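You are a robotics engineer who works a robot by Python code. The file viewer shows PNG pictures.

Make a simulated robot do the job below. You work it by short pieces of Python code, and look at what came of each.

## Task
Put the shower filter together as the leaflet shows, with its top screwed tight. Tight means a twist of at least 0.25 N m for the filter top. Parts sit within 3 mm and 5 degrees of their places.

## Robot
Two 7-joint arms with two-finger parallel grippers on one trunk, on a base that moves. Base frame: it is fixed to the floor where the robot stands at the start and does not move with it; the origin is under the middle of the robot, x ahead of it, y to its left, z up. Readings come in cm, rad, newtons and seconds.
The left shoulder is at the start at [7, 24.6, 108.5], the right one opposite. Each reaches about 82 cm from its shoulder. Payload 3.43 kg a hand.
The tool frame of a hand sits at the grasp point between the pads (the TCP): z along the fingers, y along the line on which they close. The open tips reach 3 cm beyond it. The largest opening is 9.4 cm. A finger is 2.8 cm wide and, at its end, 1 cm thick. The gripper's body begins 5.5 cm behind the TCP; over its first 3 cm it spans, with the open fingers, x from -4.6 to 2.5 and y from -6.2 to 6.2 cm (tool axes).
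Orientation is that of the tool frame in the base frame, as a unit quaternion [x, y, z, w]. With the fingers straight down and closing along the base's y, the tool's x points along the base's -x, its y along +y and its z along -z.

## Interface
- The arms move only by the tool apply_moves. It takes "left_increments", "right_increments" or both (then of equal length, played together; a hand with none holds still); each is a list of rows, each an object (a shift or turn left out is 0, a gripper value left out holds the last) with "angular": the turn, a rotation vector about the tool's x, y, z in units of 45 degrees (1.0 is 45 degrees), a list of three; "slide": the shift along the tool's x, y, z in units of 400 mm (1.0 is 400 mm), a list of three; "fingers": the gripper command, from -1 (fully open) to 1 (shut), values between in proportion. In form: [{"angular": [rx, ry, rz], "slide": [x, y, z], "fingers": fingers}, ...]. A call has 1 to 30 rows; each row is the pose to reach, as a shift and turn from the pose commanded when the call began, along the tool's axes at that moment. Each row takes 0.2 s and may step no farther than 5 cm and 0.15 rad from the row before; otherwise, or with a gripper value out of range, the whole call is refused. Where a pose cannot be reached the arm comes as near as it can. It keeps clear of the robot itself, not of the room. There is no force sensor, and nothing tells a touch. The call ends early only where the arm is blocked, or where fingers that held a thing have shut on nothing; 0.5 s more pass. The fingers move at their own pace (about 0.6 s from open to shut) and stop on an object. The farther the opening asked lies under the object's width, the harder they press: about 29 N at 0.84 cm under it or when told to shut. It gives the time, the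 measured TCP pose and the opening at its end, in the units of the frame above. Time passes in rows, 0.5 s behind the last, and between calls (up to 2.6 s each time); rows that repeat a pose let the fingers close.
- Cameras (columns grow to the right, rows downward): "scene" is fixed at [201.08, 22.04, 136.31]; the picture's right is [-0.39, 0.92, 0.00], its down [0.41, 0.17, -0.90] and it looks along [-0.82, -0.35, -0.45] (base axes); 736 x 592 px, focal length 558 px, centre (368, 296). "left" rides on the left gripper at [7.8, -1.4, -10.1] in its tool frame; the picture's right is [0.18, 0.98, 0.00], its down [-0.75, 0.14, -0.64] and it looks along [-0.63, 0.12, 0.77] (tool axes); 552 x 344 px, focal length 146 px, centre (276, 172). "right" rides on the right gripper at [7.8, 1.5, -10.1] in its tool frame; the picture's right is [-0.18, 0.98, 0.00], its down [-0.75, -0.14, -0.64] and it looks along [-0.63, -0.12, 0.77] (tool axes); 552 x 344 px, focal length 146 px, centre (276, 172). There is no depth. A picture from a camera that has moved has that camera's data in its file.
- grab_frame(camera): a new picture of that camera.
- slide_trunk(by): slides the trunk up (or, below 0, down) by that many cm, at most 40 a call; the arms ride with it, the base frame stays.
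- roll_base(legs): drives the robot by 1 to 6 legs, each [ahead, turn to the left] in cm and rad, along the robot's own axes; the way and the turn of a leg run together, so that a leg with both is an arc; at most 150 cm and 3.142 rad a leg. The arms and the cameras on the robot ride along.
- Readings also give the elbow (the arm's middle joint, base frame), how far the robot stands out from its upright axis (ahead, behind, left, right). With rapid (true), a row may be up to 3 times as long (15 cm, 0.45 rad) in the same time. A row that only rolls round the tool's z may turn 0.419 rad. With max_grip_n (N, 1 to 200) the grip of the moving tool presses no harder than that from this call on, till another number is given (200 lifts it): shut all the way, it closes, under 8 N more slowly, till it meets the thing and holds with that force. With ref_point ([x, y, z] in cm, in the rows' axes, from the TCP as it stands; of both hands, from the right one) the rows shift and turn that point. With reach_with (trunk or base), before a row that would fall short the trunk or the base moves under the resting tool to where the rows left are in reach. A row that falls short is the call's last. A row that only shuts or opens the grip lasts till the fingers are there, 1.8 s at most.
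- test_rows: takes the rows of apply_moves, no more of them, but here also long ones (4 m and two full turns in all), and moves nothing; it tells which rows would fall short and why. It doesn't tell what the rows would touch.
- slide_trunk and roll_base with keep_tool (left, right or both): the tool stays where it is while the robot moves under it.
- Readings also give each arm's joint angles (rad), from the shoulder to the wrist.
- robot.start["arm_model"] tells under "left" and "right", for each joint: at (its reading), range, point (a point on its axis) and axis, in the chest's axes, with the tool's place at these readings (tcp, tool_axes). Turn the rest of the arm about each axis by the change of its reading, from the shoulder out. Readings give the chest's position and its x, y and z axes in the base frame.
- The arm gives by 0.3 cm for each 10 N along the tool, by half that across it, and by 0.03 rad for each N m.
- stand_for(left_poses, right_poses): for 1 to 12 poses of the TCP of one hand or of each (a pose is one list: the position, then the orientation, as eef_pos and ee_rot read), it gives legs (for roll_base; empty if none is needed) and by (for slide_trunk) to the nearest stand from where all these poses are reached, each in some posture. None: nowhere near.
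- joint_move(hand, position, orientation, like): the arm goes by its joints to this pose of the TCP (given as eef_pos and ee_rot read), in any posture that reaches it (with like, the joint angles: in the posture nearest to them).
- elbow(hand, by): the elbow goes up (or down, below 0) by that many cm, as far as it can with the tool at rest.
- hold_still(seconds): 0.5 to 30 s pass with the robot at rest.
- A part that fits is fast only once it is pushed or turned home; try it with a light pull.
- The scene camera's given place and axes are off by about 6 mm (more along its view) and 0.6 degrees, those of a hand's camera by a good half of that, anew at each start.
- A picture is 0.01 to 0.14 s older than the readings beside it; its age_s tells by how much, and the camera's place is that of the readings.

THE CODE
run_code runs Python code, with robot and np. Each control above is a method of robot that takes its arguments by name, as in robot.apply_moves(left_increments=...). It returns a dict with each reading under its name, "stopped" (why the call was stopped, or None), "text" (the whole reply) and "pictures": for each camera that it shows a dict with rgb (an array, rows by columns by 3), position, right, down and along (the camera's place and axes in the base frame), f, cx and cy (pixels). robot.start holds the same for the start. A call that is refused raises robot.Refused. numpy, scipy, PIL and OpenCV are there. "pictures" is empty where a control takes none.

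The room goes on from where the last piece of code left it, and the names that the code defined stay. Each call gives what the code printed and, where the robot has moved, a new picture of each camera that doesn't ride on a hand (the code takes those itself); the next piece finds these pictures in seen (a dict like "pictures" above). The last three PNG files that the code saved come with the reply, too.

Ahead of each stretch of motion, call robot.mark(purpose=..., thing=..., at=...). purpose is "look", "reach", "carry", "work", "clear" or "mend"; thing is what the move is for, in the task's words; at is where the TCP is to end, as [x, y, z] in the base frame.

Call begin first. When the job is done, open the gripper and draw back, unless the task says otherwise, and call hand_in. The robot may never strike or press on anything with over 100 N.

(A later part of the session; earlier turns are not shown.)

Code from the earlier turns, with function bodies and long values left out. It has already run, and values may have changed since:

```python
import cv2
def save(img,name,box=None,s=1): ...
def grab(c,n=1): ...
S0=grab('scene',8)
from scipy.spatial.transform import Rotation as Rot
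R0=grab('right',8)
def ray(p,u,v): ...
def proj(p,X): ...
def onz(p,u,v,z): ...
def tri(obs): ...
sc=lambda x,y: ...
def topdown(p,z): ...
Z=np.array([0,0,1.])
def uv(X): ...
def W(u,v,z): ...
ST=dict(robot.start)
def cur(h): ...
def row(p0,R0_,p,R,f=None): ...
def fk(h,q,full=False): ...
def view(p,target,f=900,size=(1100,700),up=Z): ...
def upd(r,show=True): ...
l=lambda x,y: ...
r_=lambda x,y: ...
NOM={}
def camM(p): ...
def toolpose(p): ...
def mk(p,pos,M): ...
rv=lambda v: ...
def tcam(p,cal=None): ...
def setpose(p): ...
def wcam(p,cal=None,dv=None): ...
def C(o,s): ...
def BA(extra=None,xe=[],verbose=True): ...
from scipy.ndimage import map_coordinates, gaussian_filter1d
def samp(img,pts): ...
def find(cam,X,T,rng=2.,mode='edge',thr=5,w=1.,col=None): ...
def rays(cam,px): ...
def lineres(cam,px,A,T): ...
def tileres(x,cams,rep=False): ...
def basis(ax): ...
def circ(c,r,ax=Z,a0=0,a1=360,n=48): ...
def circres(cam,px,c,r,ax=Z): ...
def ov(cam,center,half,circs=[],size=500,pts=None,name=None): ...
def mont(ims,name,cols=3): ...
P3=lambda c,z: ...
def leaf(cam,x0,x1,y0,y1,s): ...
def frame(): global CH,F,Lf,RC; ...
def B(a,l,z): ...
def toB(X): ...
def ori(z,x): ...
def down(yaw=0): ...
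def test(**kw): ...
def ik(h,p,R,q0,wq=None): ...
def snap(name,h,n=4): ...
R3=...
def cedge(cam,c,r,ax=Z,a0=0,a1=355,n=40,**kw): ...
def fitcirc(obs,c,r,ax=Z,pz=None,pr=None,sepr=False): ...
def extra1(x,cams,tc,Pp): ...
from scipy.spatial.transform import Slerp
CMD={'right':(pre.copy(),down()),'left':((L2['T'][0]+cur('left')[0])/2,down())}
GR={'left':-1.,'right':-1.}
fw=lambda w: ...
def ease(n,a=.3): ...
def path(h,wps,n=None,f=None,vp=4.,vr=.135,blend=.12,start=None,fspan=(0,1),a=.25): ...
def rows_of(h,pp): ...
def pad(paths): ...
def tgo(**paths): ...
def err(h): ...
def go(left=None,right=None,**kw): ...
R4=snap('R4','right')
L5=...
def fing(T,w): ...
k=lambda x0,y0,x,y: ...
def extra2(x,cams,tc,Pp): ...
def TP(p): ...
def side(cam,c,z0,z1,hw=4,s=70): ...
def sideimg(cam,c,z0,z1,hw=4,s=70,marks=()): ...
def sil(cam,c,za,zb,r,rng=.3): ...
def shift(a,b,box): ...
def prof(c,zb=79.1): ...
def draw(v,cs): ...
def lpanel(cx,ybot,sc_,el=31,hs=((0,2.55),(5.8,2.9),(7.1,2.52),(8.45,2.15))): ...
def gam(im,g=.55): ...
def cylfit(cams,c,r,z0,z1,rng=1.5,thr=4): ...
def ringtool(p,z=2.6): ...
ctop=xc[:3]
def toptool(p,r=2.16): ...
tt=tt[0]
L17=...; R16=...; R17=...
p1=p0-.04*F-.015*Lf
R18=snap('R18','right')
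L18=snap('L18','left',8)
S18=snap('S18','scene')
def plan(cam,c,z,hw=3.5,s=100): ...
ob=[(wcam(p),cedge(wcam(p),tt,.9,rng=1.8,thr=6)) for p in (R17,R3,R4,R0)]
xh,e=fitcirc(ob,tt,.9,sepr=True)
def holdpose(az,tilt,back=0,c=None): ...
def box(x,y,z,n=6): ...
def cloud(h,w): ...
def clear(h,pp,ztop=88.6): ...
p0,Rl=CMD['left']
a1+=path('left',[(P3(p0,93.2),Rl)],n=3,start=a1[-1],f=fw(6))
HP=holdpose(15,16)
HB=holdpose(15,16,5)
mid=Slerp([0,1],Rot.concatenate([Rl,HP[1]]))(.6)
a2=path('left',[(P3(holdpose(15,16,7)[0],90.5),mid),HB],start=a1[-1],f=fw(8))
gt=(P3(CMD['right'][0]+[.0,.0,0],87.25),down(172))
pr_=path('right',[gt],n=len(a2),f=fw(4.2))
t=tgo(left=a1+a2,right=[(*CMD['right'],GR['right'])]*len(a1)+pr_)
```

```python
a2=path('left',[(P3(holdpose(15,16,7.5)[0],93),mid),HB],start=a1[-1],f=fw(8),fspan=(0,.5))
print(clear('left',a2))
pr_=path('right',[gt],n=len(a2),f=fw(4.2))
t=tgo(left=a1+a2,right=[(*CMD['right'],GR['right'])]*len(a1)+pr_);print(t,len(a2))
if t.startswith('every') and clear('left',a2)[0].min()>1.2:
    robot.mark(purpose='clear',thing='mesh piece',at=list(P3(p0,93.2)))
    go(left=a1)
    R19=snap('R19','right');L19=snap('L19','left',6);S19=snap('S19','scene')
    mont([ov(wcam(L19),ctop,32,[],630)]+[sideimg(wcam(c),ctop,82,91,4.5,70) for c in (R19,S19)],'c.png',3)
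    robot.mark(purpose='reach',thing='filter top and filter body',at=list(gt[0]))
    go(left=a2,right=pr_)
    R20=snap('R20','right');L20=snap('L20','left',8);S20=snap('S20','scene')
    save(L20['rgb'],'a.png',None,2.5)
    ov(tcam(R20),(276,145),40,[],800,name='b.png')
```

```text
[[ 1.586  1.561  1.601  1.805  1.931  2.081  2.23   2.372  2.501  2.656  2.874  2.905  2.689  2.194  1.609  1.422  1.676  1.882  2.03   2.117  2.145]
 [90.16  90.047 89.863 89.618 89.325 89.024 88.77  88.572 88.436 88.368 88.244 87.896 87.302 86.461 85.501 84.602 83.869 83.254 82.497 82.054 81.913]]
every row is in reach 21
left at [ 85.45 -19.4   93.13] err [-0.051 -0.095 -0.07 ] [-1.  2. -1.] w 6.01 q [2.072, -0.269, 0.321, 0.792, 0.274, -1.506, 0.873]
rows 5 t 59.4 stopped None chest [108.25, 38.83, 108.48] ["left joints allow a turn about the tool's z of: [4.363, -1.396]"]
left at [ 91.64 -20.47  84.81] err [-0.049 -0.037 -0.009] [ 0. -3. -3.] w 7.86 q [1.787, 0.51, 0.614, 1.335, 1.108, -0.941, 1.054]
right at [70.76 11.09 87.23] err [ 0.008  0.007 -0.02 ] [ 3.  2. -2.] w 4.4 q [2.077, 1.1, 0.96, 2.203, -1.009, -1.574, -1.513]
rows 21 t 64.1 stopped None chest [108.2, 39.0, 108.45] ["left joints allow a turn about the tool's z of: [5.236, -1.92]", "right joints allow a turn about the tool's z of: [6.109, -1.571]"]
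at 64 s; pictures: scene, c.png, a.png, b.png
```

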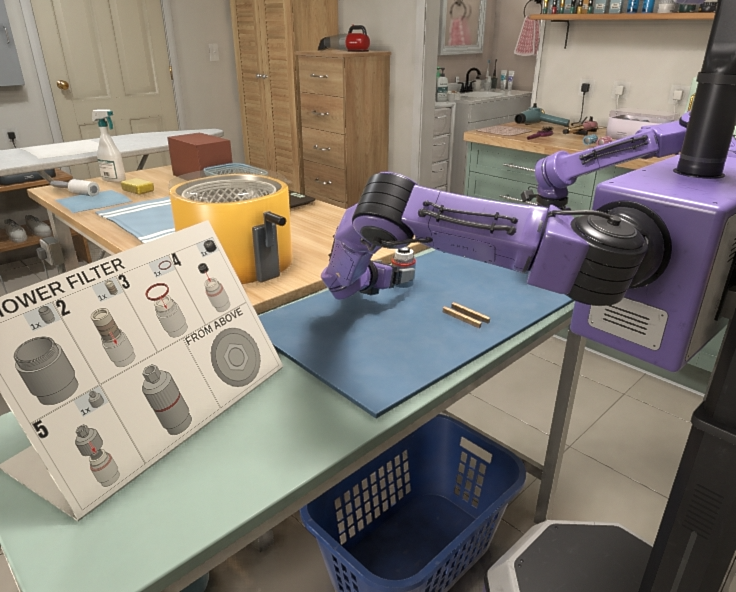

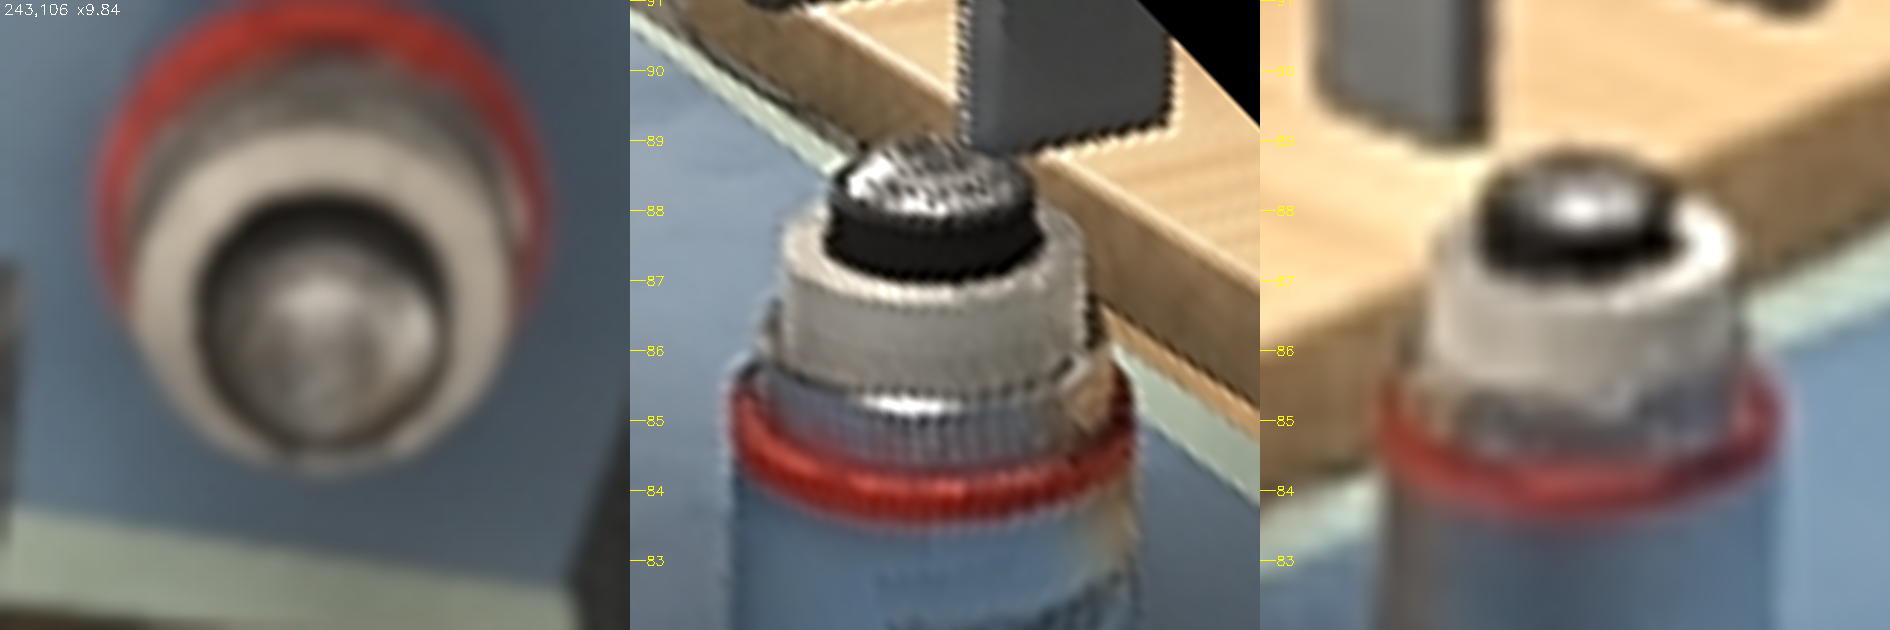

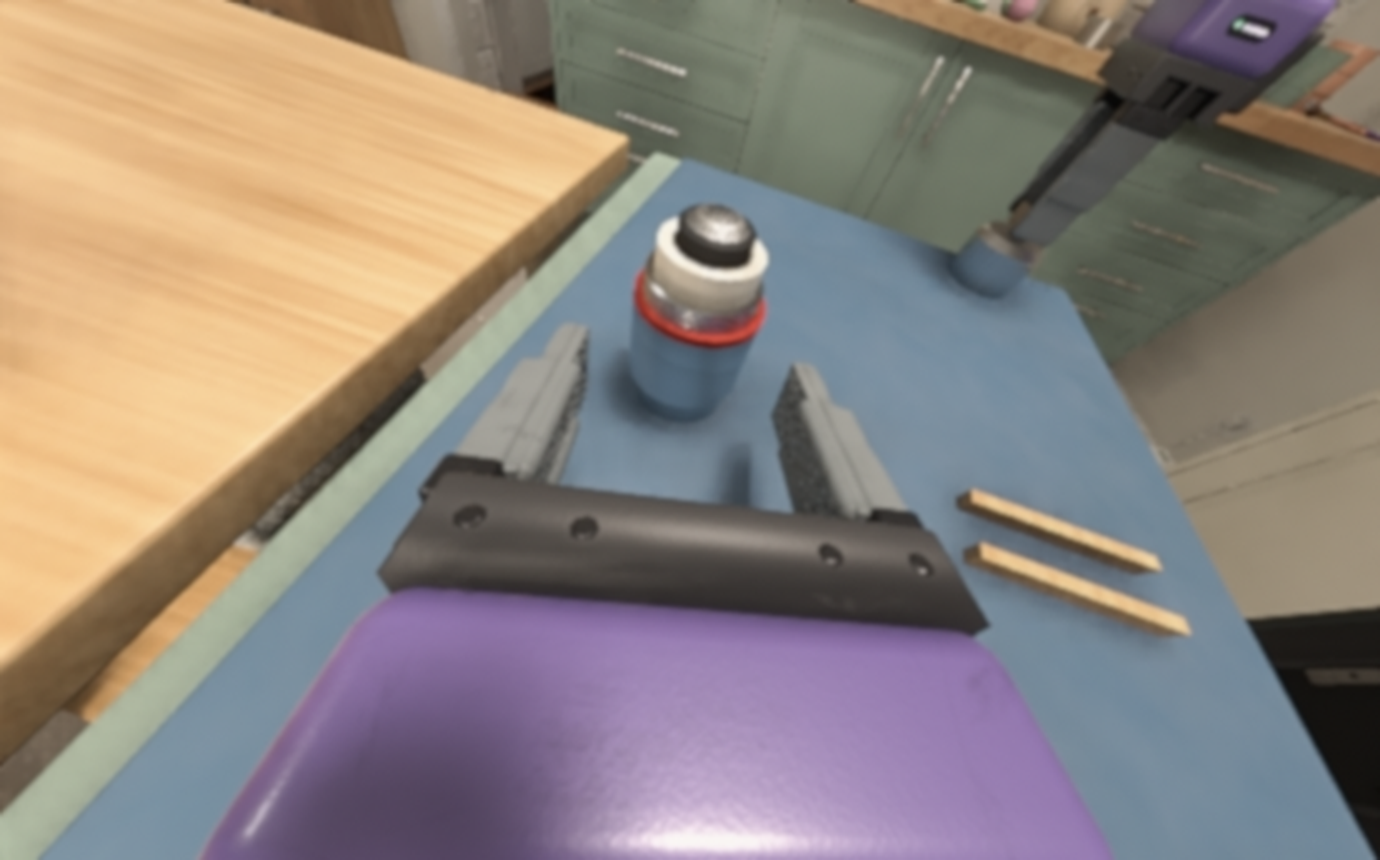

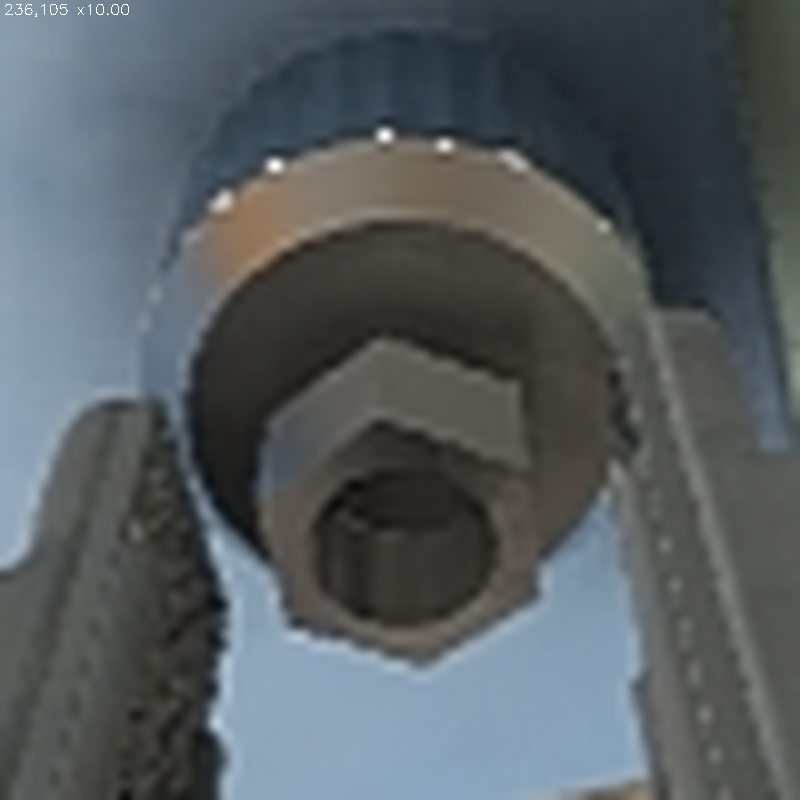

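```python
tc=tcam(R20); zt=R20['T'][0][2]-xh[2]
def hextool(p,z=None):
    tc=tcam(p); z=zt if z is None else z; x0=np.array([0,0,z]); return fitcirc([(tc,cedge(tc,x0,.9,rng=2.2,thr=4))],x0,.9,pz=(z,.01))
xx,e=hextool(R20);print(xx,e)
vs6=np.array([onz(tc,236+a/10,105+b/10,zt) for a,b in ((380,418),(532,467),(541,598),(420,667),(283,624),(258,498))]); c6=vs6.mean(0); print(c6,np.degrees(np.arctan2(*(vs6-c6)[:,1::-1].T)),np.linalg.norm(vs6-c6,axis=1))
print([sil(wcam(L20),ctop,*a) for a in ((81,83,2.95),(84.8,85.3,2.95),(86.5,87.4,2.2))],side(wcam(L20),ctop,80,81)[3], TP(L20)[1].T@(P3(ctop,83)-TP(L20)[0]))
save(sideimg(wcam(L20),ctop,76,91,4.5,60,(2.2,2.95)),'a.png')
```

```text
[-0.019 -0.028  1.462  0.925] 0.019601325435191587
[ 0.001 -0.037  1.462] [   2.378   62.54   123.126 -176.793 -116.929  -56.376] [1.466 1.529 1.502 1.488 1.518 1.488]
[(np.float64(0.135), np.float64(2.94)), (np.float64(0.195), np.float64(2.95)), (np.float64(0.17), np.float64(2.155))] [ 0.257  0.966 -0.   ] [-0.007  0.018  6.63 ]
at 64 s; pictures: a.png
```

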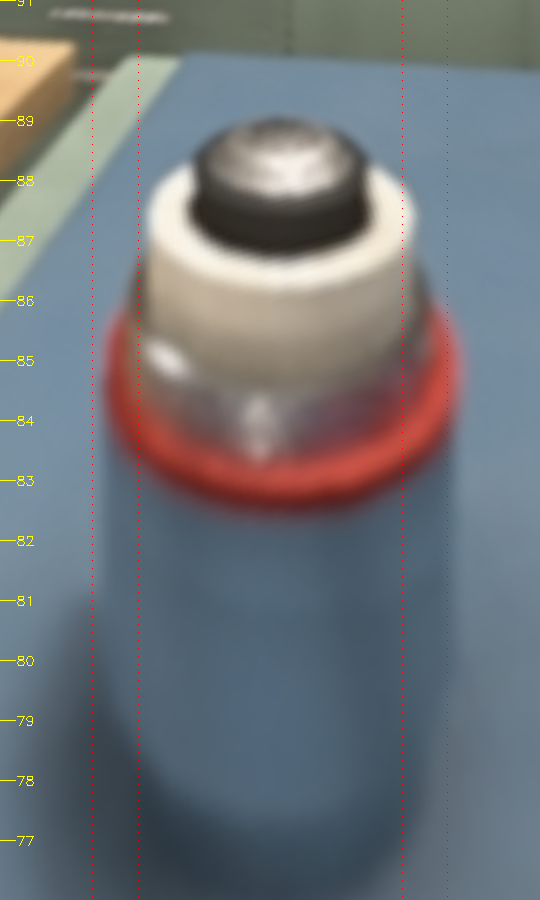

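```python
HP=holdpose(15,16,0,ctop+.18*np.array([.257,.966,0]))
p0,Rr=CMD['right']; g1=(p0+Rr.apply([-.01,-.03,0]),down(169))
robot.mark(purpose='reach',thing='filter body and filter top',at=list(HP[0]))
go(left=path('left',[HP],n=5,f=fw(7))+[(*HP,1)],right=path('right',[g1],n=5,f=fw(3.5))+[(*g1,1)],max_grip_n=200)
R21=snap('R21','right');L21=snap('L21','left',8);S21=snap('S21','scene')
print(hextool(R21),R21['T'][0],L21['T'][0])
ctop=P3([85.45,-19.35],87.53)
print([sil(wcam(L21),ctop,*a) for a in ((84.8,85.3,3),(86.5,87.4,2.2))],shift(S20,S21,(398,248,418,268)))
save(L21['rgb'],'a.png',None,2.5)
ov(wcam(S21),ctop,60,[],840,name='b.png')
TH=(P3(ctop,97.8),down(214))
print(test(right=[(P3(g1[0],99),down(169)),TH,(P3(ctop,93.3),down(214))]+[(P3(ctop,93.3),down(214-a)) for a in range(50,301,50)]))
```

```text
left at [ 87.15 -19.6   83.71] err [ 0.165 -0.072  0.269] [ 1. -3.  1.] w 5.73 q [1.714, 0.403, 0.672, 1.253, 1.136, -0.878, 1.028]
right at [70.73 10.97 87.18] err [-0.052 -0.106 -0.07 ] [ 4. -3.  5.] w 2.57 q [2.082, 1.093, 0.953, 2.197, -1.007, -1.567, -1.471]
rows 6 t 66.4 stopped None chest [108.22, 39.01, 108.45] ["left joints allow a turn about the tool's z of: [5.061, -1.92]", "right joints allow a turn about the tool's z of: [6.109, -1.571]"]
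(array([-0.12 ,  0.012,  1.462,  0.924]), np.float64(0.04717630758436701)) [70.748 10.985 87.18 ] [ 87.183 -19.556  83.627]
[(np.float64(-0.07), np.float64(2.805)), (np.float64(0.095), np.float64(2.2))] (0.672, array([0.194, 0.06 ]))
right hand would fall short: row 8, 9 (row 8: joint 7 at its end (1 is at the shoulder); short by 0.2 cm and 1.169 rad; another posture of the arm reaches the last pose; with reach_with the robot looks for a place from which the rows are in reach)
at 66 s; pictures: scene, a.png, b.png
```

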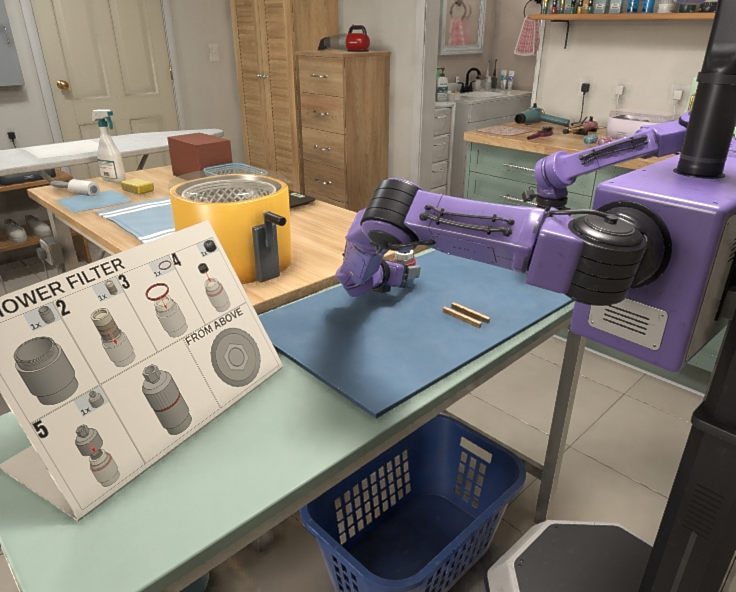

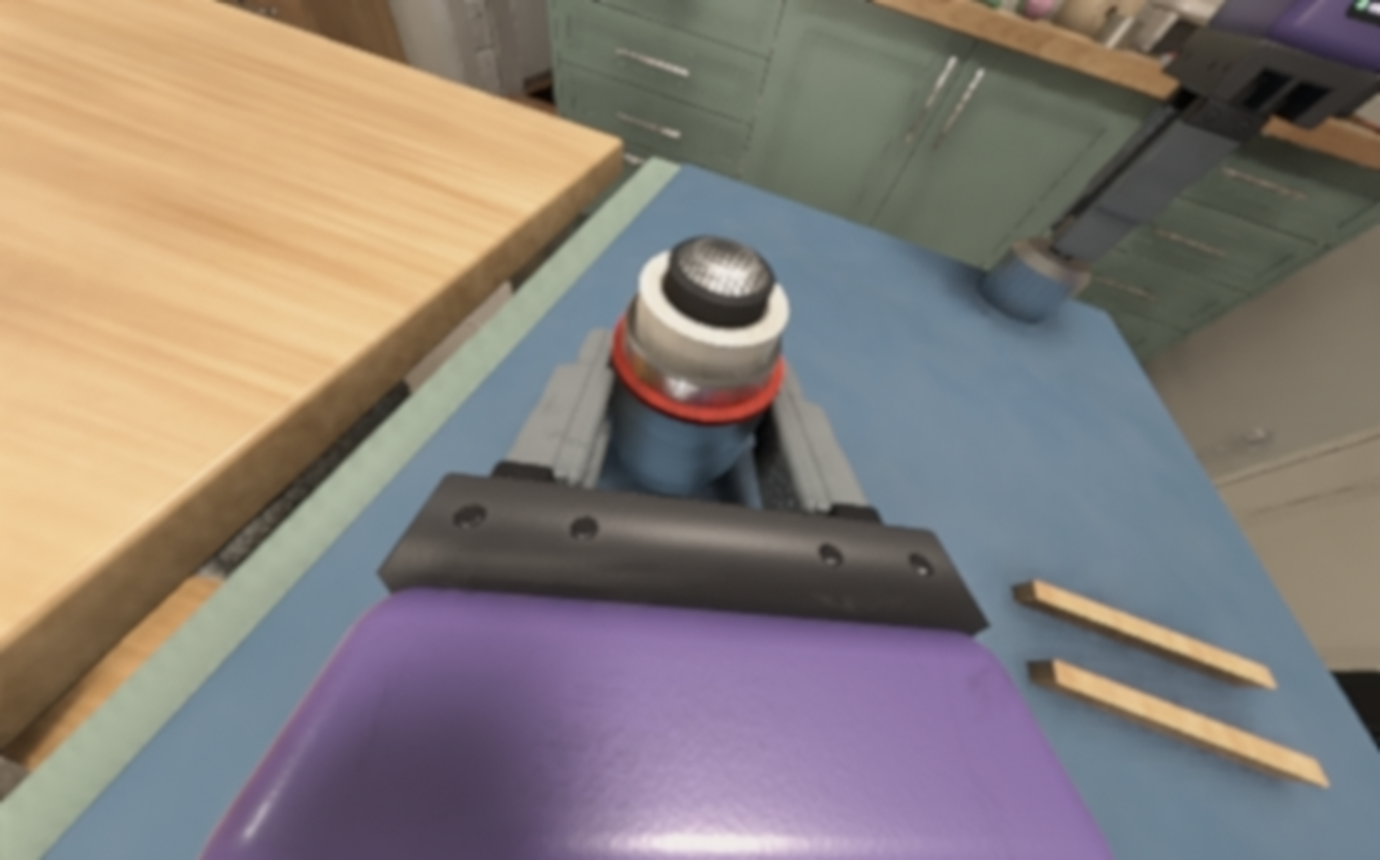

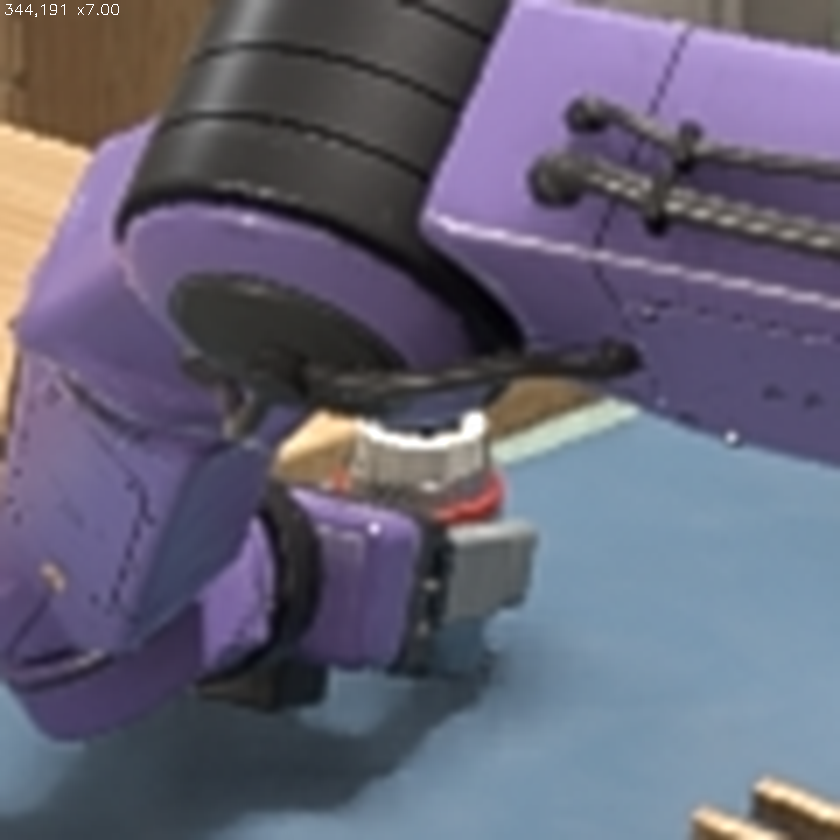

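```python
Y0=214
off=np.array([-.09,0,0]); TH=(P3(ctop,96.1)-down(Y0).apply(off),down(Y0))
pr_=path('right',[(P3(g1[0],95),down(169)),(B(56,-5,100),down(208)),(P3(TH[0],99.5),down(Y0)),TH],vp=3.3,blend=.07)
for p,R,f in pr_[-8:]: print(np.linalg.norm((p-ctop)[:2]).round(2),(p[2]-8).round(2))
pl_=path('left',[(HP[0]+[.14,-.03,.1],HP[1])],n=len(pr_))
t=tgo(left=pl_,right=pr_);print(t,len(pr_))
if t.startswith('every'):
    robot.mark(purpose='carry',thing='filter top',at=list(P3(ctop,94)))
    go(left=pl_,right=pr_)
    R22=snap('R22','right');L22=snap('L22','left',8);S22=snap('S22','scene')
    print(hextool(R22),R22['T'][0],L22['T'][0])
    save(L22['rgb'],'a.png',None,2.5); save(R22['rgb'],'b.png',None,2.5)
    mont([sideimg(wcam(c),ctop,81,94,4.5,70,(2.15,3)) for c in (L22,S22)],'c.png',2)
```

```text
11.17 91.67
8.01 91.86
4.82 91.74
1.99 91.44
0.51 90.51
0.09 89.41
0.09 88.42
0.09 88.1
every row is in reach 19
left at [ 87.15 -19.6   83.71] err [ 0.025 -0.042  0.169] [ 1. -3.  1.] w 5.73 q [1.71, 0.403, 0.672, 1.251, 1.136, -0.878, 1.026]
right at [ 85.58 -19.32  96.12] err [0.114 0.119 0.02 ] [ 2. -1.  2.] w 2.57 q [1.758, -0.244, 1.29, 0.408, -0.557, -1.969, -2.456]
rows 19 t 70.8 stopped None chest [108.23, 38.93, 108.43] ["left joints allow a turn about the tool's z of: [5.061, -1.92]", "right joints allow a turn about the tool's z of: [5.585, -0.524]"]
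(array([-0.105,  0.053,  1.462,  0.943]), np.float64(0.08709469387462775)) [ 85.563 -19.304  96.137] [ 87.183 -19.554  83.629]
at 71 s; pictures: scene, a.png, b.png, c.png
```

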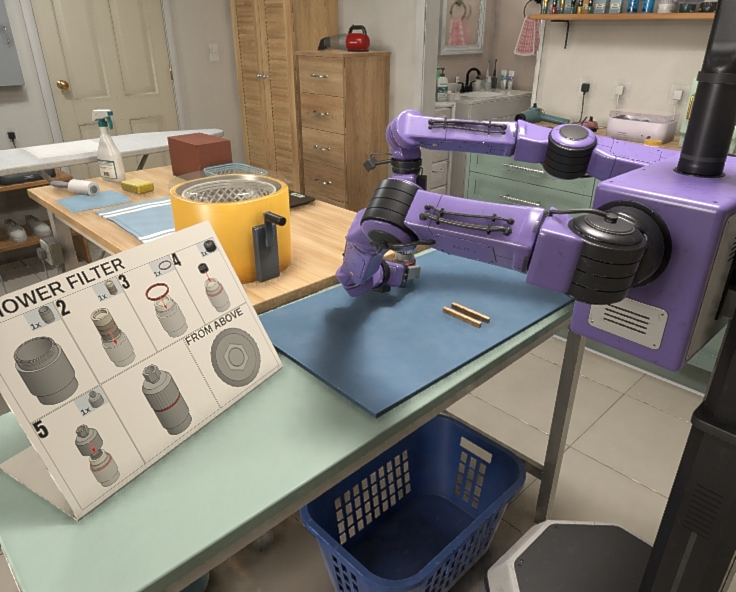

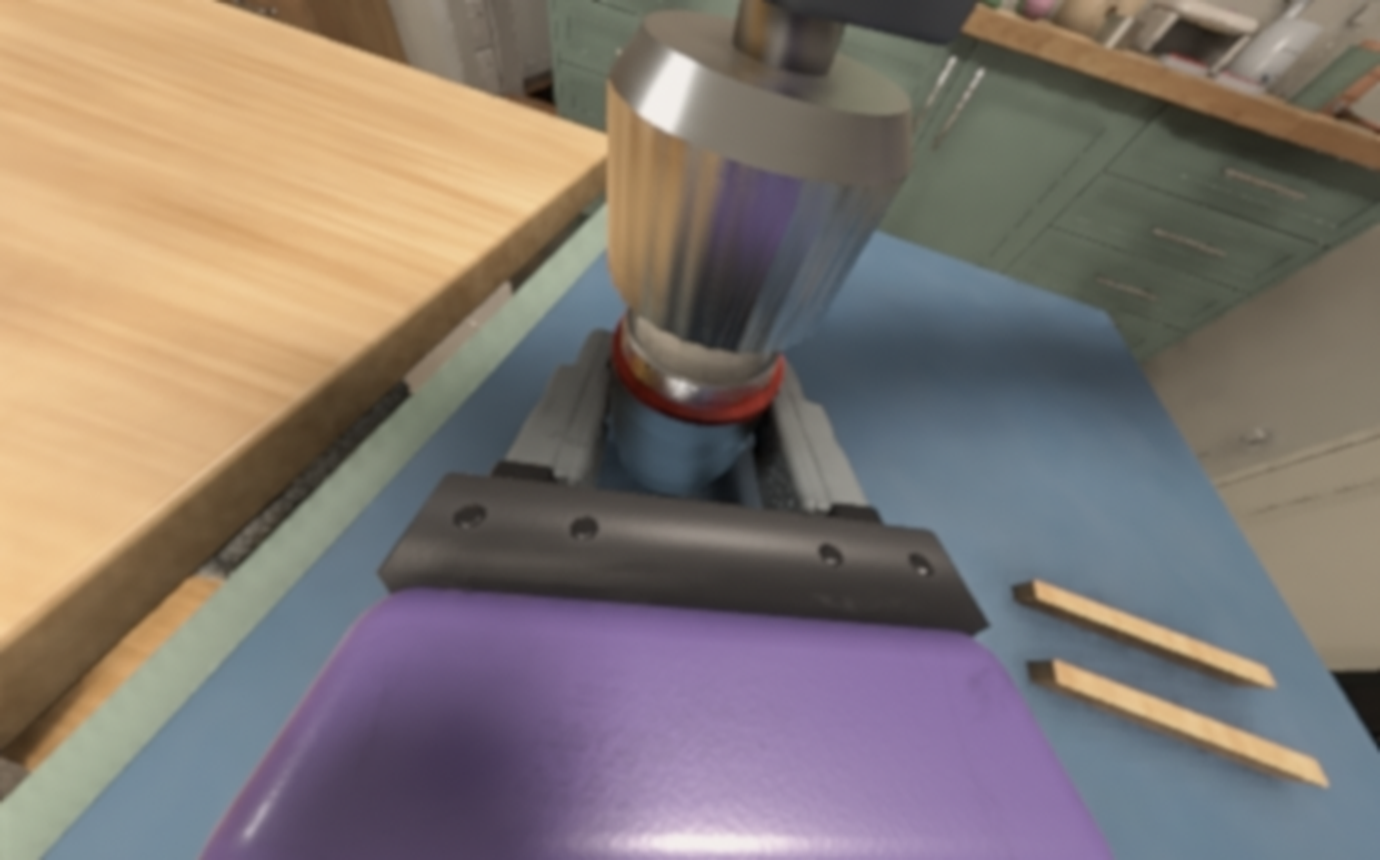

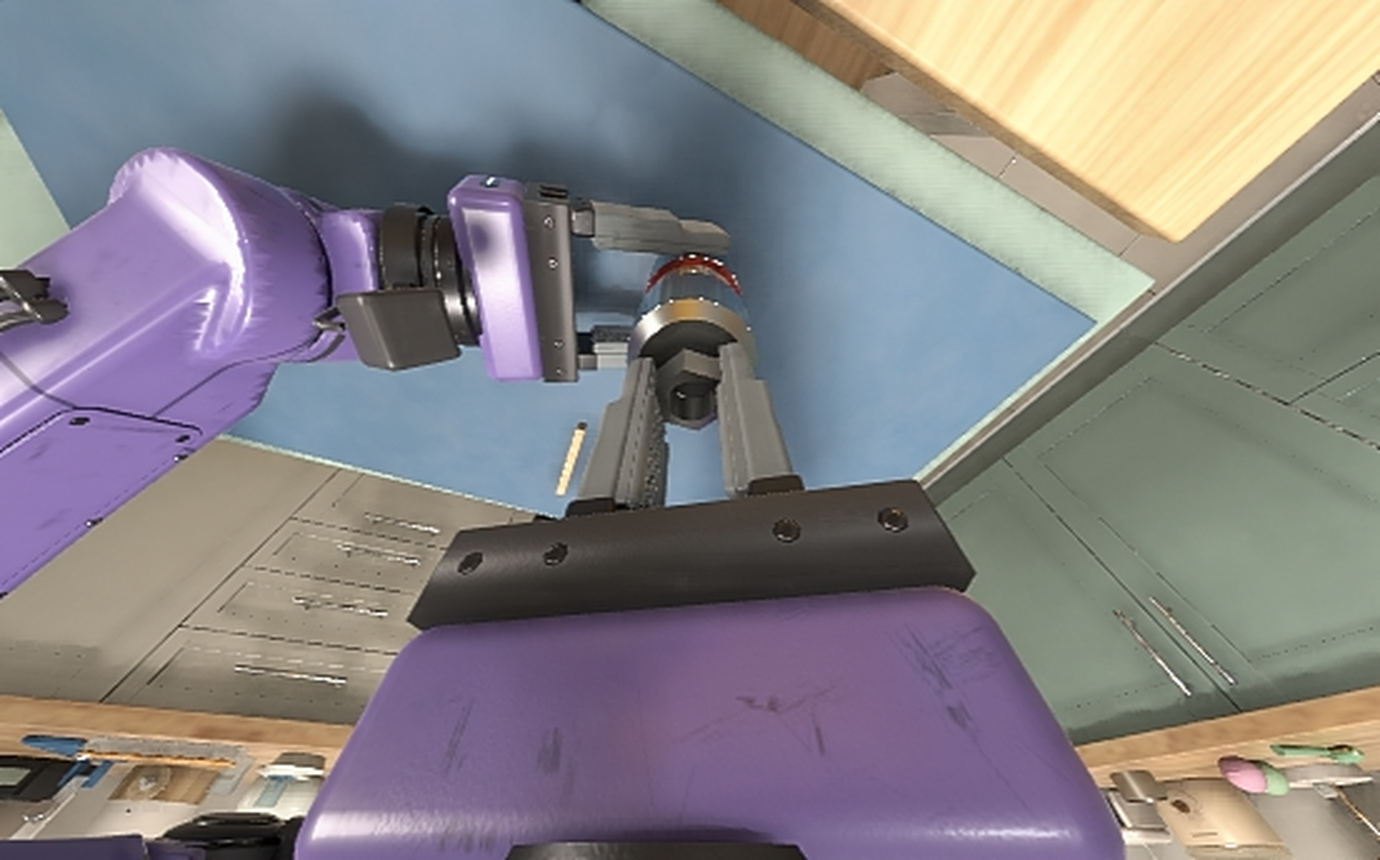

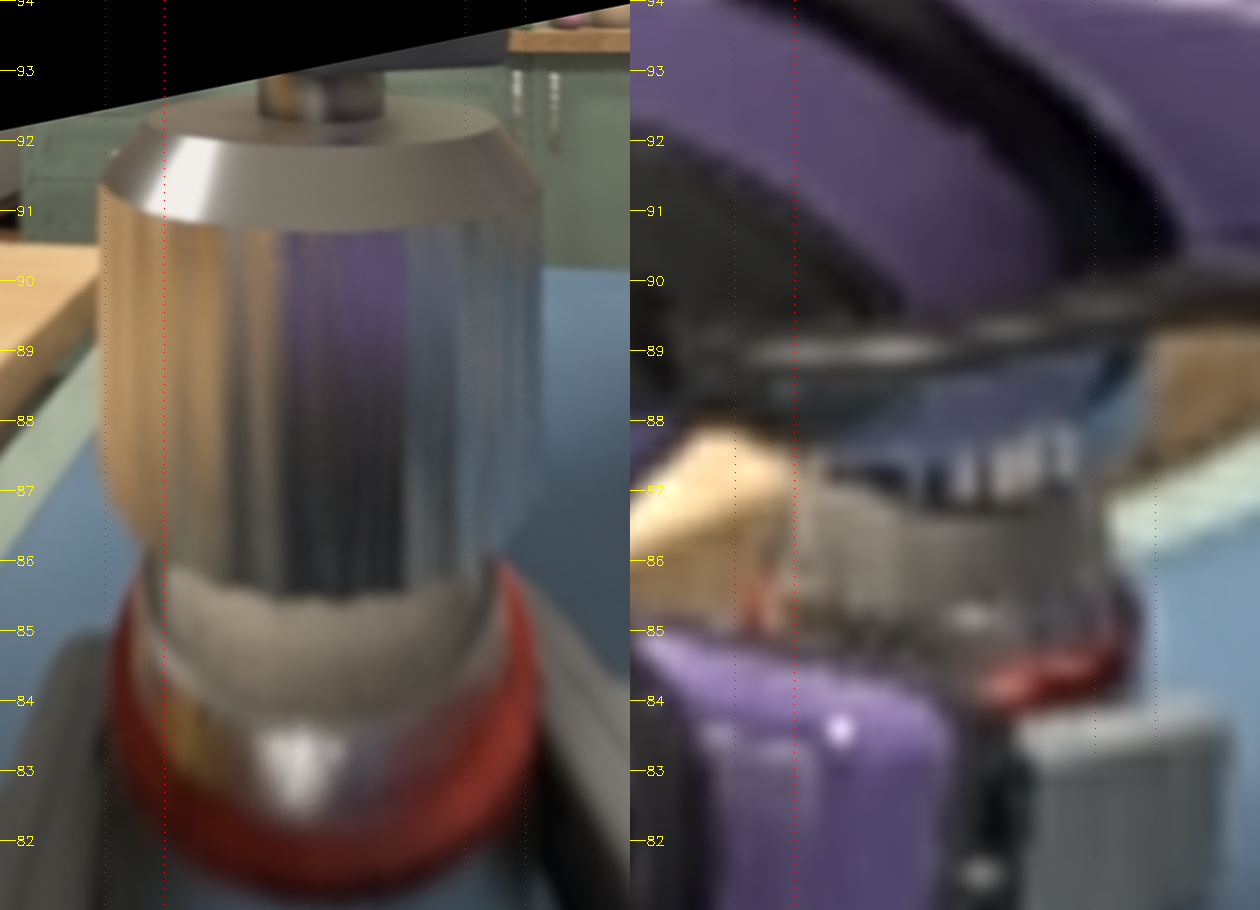

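```python
def ringarc(p,zb=85.05):
    tc=tcam(p); t,M=TP(p); z=t[2]-zb; x0=np.array([0,0,z]); E=cedge(tc,x0,2.92,Z,-75,75,30,rng=2,col=[1,-.5,-.5],thr=3); return fitcirc([(tc,E)],x0,2.92,pz=(z,.01),pr=(2.93,.02)),E
a,E=ringarc(R22);print(a); t,M=TP(R22); print('pred',M.T@(P3(ctop,85.05)-t),M[:,0],M[:,1])
print('check R16',ringarc(R16)[0],toptool(R16))
tc=tcam(R22)
for z,rr in ((3.65,2.35),(4.55,2.9)):
    x0=np.array([-.1,0,z]); print(fitcirc([(tc,cedge(tc,x0,rr,Z,-60,60,30,rng=2,thr=4))],x0,rr,pz=(z,.01)))
mont([gam(ov(tc,(276,125),32,[],800,E),.7),gam(ov(tc,(276,125),32,[([-.1,0,8],2.93)],800),.7)],'a.png',2)
print(fitcirc([(wcam(L21),cedge(wcam(L21),ctop,2.16,rng=2.5,thr=5))],ctop,2.16,pz=(87.5,.01)))
print([sil(wcam(L22),ctop,*a) for a in ((84,84.6,3.05),(88.5,91,3.15))],np.linalg.norm((wcam(L22)['position']-ctop)[:2]))
```

```text
(array([-0.178,  0.017, 11.087,  2.931]), np.float64(0.021645754642896087))
pred [ 0.044  0.119 11.087] [ 0.181 -0.984 -0.002] [-0.984 -0.181  0.   ]
check R16 (array([ 0.108, -0.059,  7.873,  2.93 ]), np.float64(0.000158509716259303)) (array([ 0.112, -0.058,  5.393,  2.161]), np.float64(0.038222410521219614))
(array([-0.045,  0.008,  3.65 ,  2.363]), np.float64(0.024935040081380633))
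(array([-0.118, -0.033,  4.55 ,  2.957]), np.float64(0.029093068175937063))
(array([ 85.444, -19.247,  87.5  ,   2.196]), np.float64(0.05515153900290705))
[(np.float64(0.155), np.float64(3.11)), (np.float64(0.075), np.float64(3.18))] 9.332771309668143
at 71 s; pictures: a.png
```

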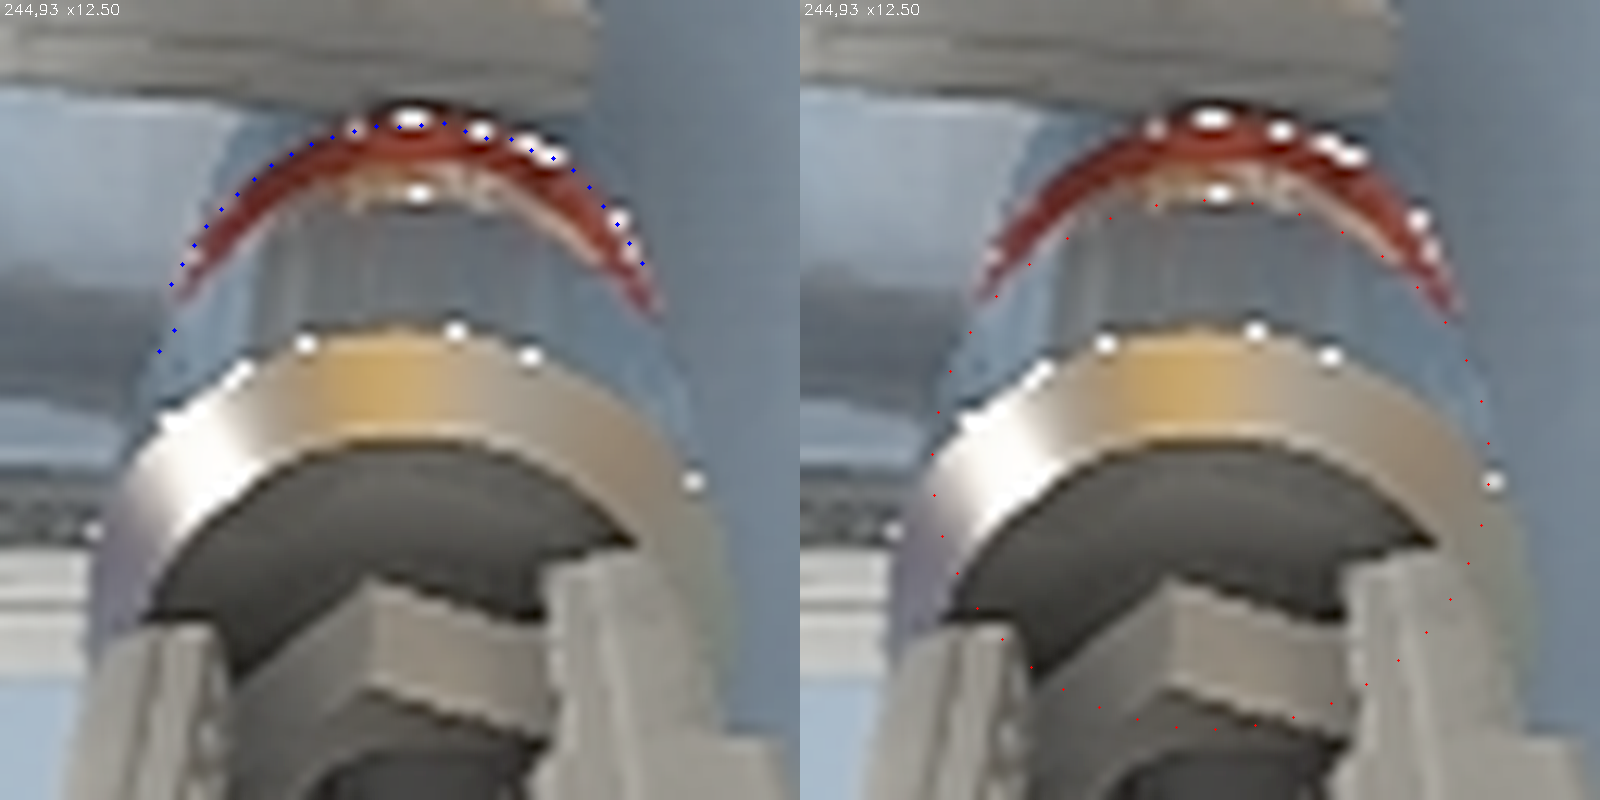

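```python
p0,Rr=CMD['right']; p1=p0+Rr.apply([-.05,.02,0])
go(right=[(P3(p1,z),Rr,1) for z in (95.7,95.1,94.6,94.3,94.05,93.9)])
R23=snap('R23','right');L23=snap('L23','left',8);S23=snap('S23','scene')
LC=wcam(L22)
def lcam(p): c=dict(LC); c['rgb']=p['rgb']; return c
axc=P3([85.48,-19.25],0)
def edges(p):
    # heights on the near side of the r=2.93 cylinder, in the left camera
    c=lcam(p); d=c['position'][:2]-axc[:2]; a0=np.arctan2(d[1],d[0]); aa=a0+np.radians(np.linspace(-50,50,500)); zs=np.arange(92,83.5,-.01)
    X_=np.stack(np.broadcast_arrays(axc[0]+2.92*np.cos(aa)[None],axc[1]+2.92*np.sin(aa)[None],zs[:,None]),-1); m=(proj(c,X_)-.5).astype(np.float32)
    im=cv2.remap(p['rgb'],m[...,0],m[...,1],cv2.INTER_CUBIC); g=np.linalg.norm(gaussian_filter1d(im.astype(float),3,axis=0,order=1),axis=2).mean(1)
    from scipy.signal import find_peaks
    pk=find_peaks(g,prominence=.25)[0]
    for z in range(84,92): y=int((92-z)*100); cv2.line(im,(0,y),(15,y),(255,255,0)); cv2.putText(im,str(z),(16,y+5),0,.45,(255,255,0))
    return im,[(round(float(zs[i]),2),round(float(g[i]),1)) for i in pk]
print(hextool(R23),R23['T'][0],L23['T'][0]); print(edges(L22)[1],edges(L23)[1])
mont([sideimg(wcam(c),ctop,80,94,4.5,70,(2.15,3)) for c in (L23,S23)],'a.png',2); mont([edges(L22)[0],edges(L23)[0]],'b.png',2)
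```

```text
right at [ 85.54 -19.37  93.91] err [0.103 0.023 0.01 ] [ 3. -3.  2.] w 2.57 q [1.733, -0.218, 1.267, 0.463, -0.583, -1.906, -2.47]
rows 6 t 72.4 stopped None chest [108.24, 38.95, 108.44] ["right joints allow a turn about the tool's z of: [5.585, -0.524]"]
(array([-0.104,  0.053,  1.462,  0.944]), np.float64(0.12068922526067796)) [ 85.609 -19.333  93.968] [ 87.173 -19.554  83.628]
[(91.63, 4.9), (88.01, 3.6), (87.55, 1.1), (86.71, 2.0), (85.93, 1.3), (84.97, 2.1)] [(91.9, 0.5), (91.59, 1.6), (91.3, 1.9), (91.04, 1.3), (90.53, 4.6), (89.47, 3.9), (85.74, 2.9), (84.97, 1.9)]
at 72 s; pictures: scene, a.png, b.png
```

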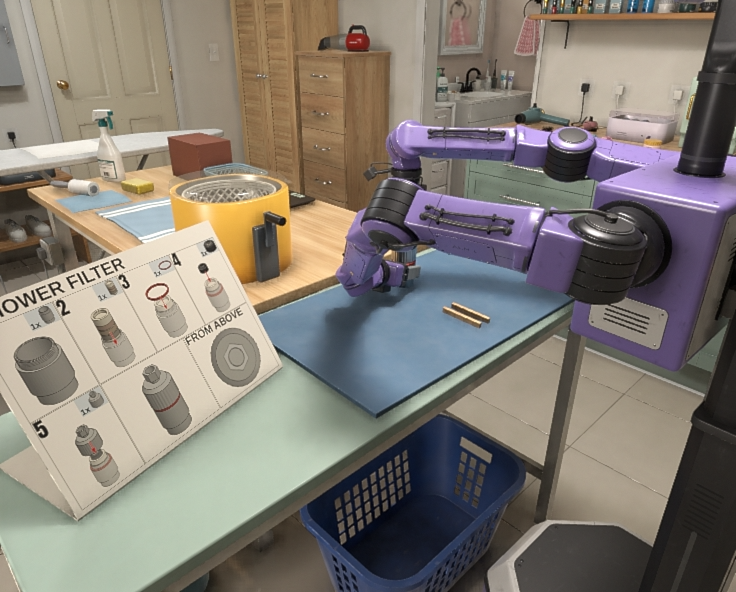

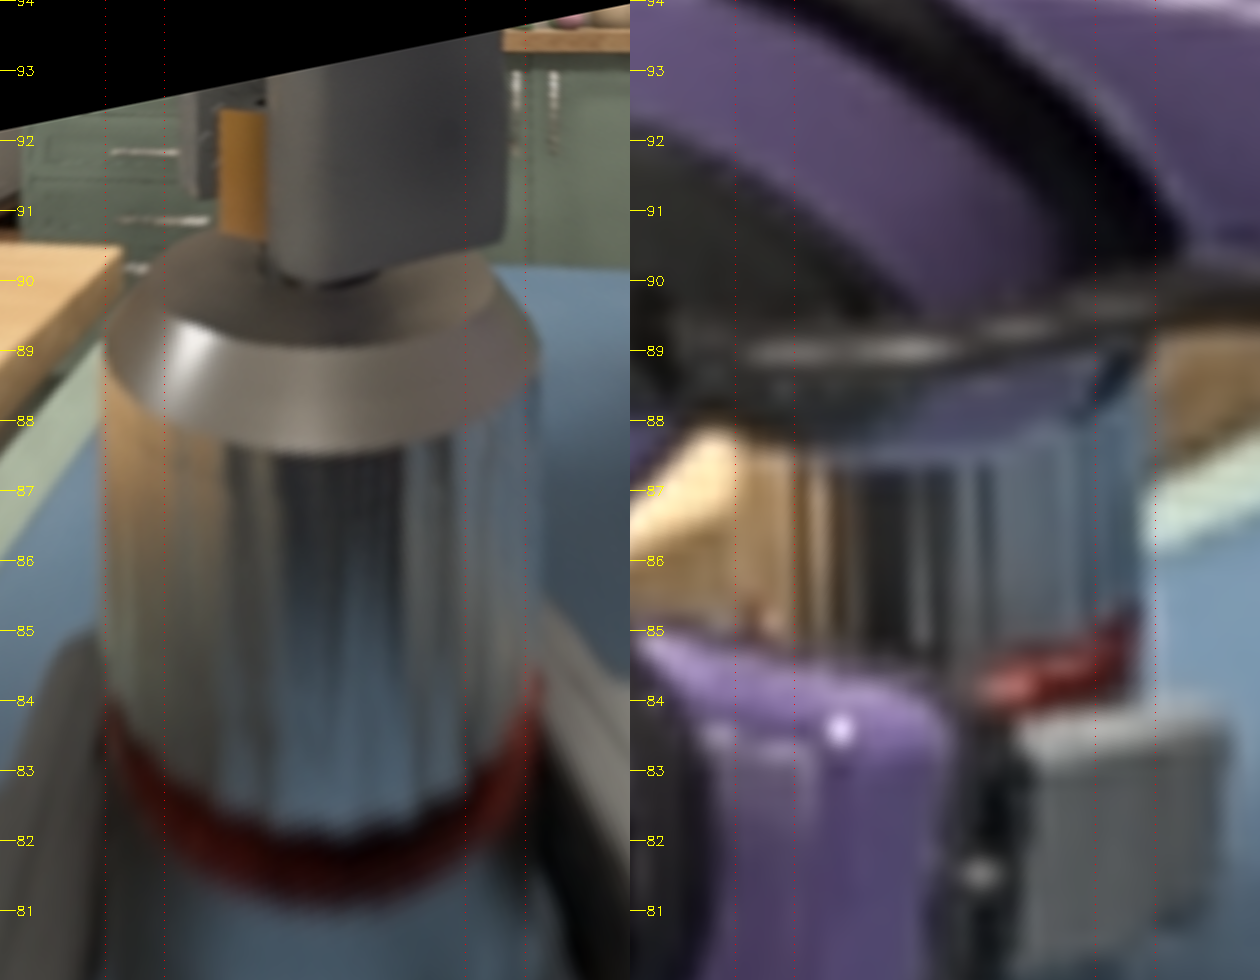

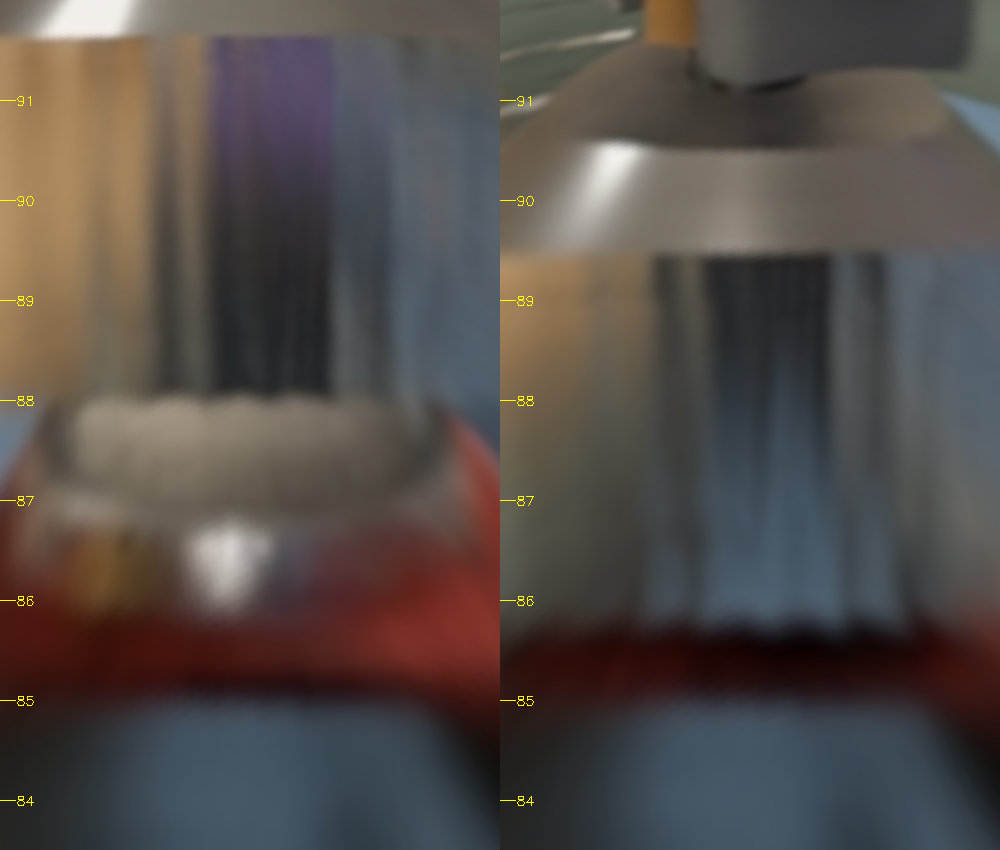

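```python
YAW=Y0
def roll(deg,dz,pre=0,rate=.25,f=None,off=np.zeros(3),first=None,last=None,test_only=False,**kw):
    """clockwise from above by deg about the axis through off, sinking by dz"""
    global YAW
    p0,R0_=CMD['right']; f=GR['right'] if f is None else f; A=np.radians(deg); n=int(np.ceil(abs(A)/rate/.85)); rows=[]
    mkrow=lambda a,s,f:{'angular':[0,0,float(a/(np.pi/4))],'slide':[float(v) for v in np.asarray(s)/40],'fingers':float(f)}
    if first is not None: rows.append(mkrow(0,[0,0,0],first))
    if pre: rows.append(mkrow(0,[0,0,pre],f))
    for s in ease(n,.15):
        sl=off-rv([0,0,A*s])@off+[0,0,pre+dz*s]; rows.append(mkrow(A*s,sl,f))
    if last is not None: rows.append(mkrow(A,sl,last)); f=last
    t=robot.test_rows(right_increments=rows)['text']
    if test_only or not t.startswith('every'): print(len(rows),t); return
    r=upd(robot.apply_moves(right_increments=rows,**kw),False)
    CMD['right']=(p0+R0_.apply(sl),R0_*Rot.from_rotvec([0,0,A])); GR['right']=f; YAW-=deg
    for h in ('right','left'):
        e=err(h); print(h,'at',cur(h)[0],'err',e[0],(e[1]*1000).round(0),'w',ST[h+'_grip_width'],'q',ST[h+'_joint angles'])
    print('yaw',YAW,'rows',len(rows),'t',r['time_s'],'stopped',r['stopped'],[t for t in r['text'].split('\n') if t.split(':')[0] not in robot.start])
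    return r
robot.mark(purpose='work',thing='filter top',at=list(P3(ctop,93.4)))
try: r=roll(150,.1,pre=.17,off=off)
except robot.Refused as e:
    print('refused',e); r=roll(150,.1,pre=.17,off=off,rate=.145)
R24=snap('R24','right');L24=snap('L24','left',8);S24=snap('S24','scene')
print(hextool(R24),R24['T'][0],edges(L24)[1])
mont([edges(L23)[0],edges(L24)[0]],'b.png',2); save(R24['rgb'],'a.png',None,2.5)
```

```text
right at [ 85.48 -19.25  93.92] err [ 0.117 -0.014  0.29 ] [-6. -4.  6.] w 2.57 q [1.812, -0.223, 1.005, 0.513, -0.353, -1.801, 0.082]
left at [ 87.13 -19.59  83.72] err [ 0.005 -0.032  0.179] [-2. -5.  1.] w 5.73 q [1.712, 0.401, 0.67, 1.25, 1.134, -0.876, 1.028]
yaw 64 rows 14 t 75.7 stopped None ["right joints allow a turn about the tool's z of: [2.967, -3.142]"]
(array([-0.12 , -0.01 ,  1.462,  0.919]), np.float64(0.06385363920903311)) [ 85.433 -19.238  93.879] [(91.43, 2.1), (91.06, 1.3), (90.46, 5.0), (89.38, 3.9), (85.68, 3.1), (84.97, 1.9)]
at 76 s; pictures: scene, b.png, a.png
```

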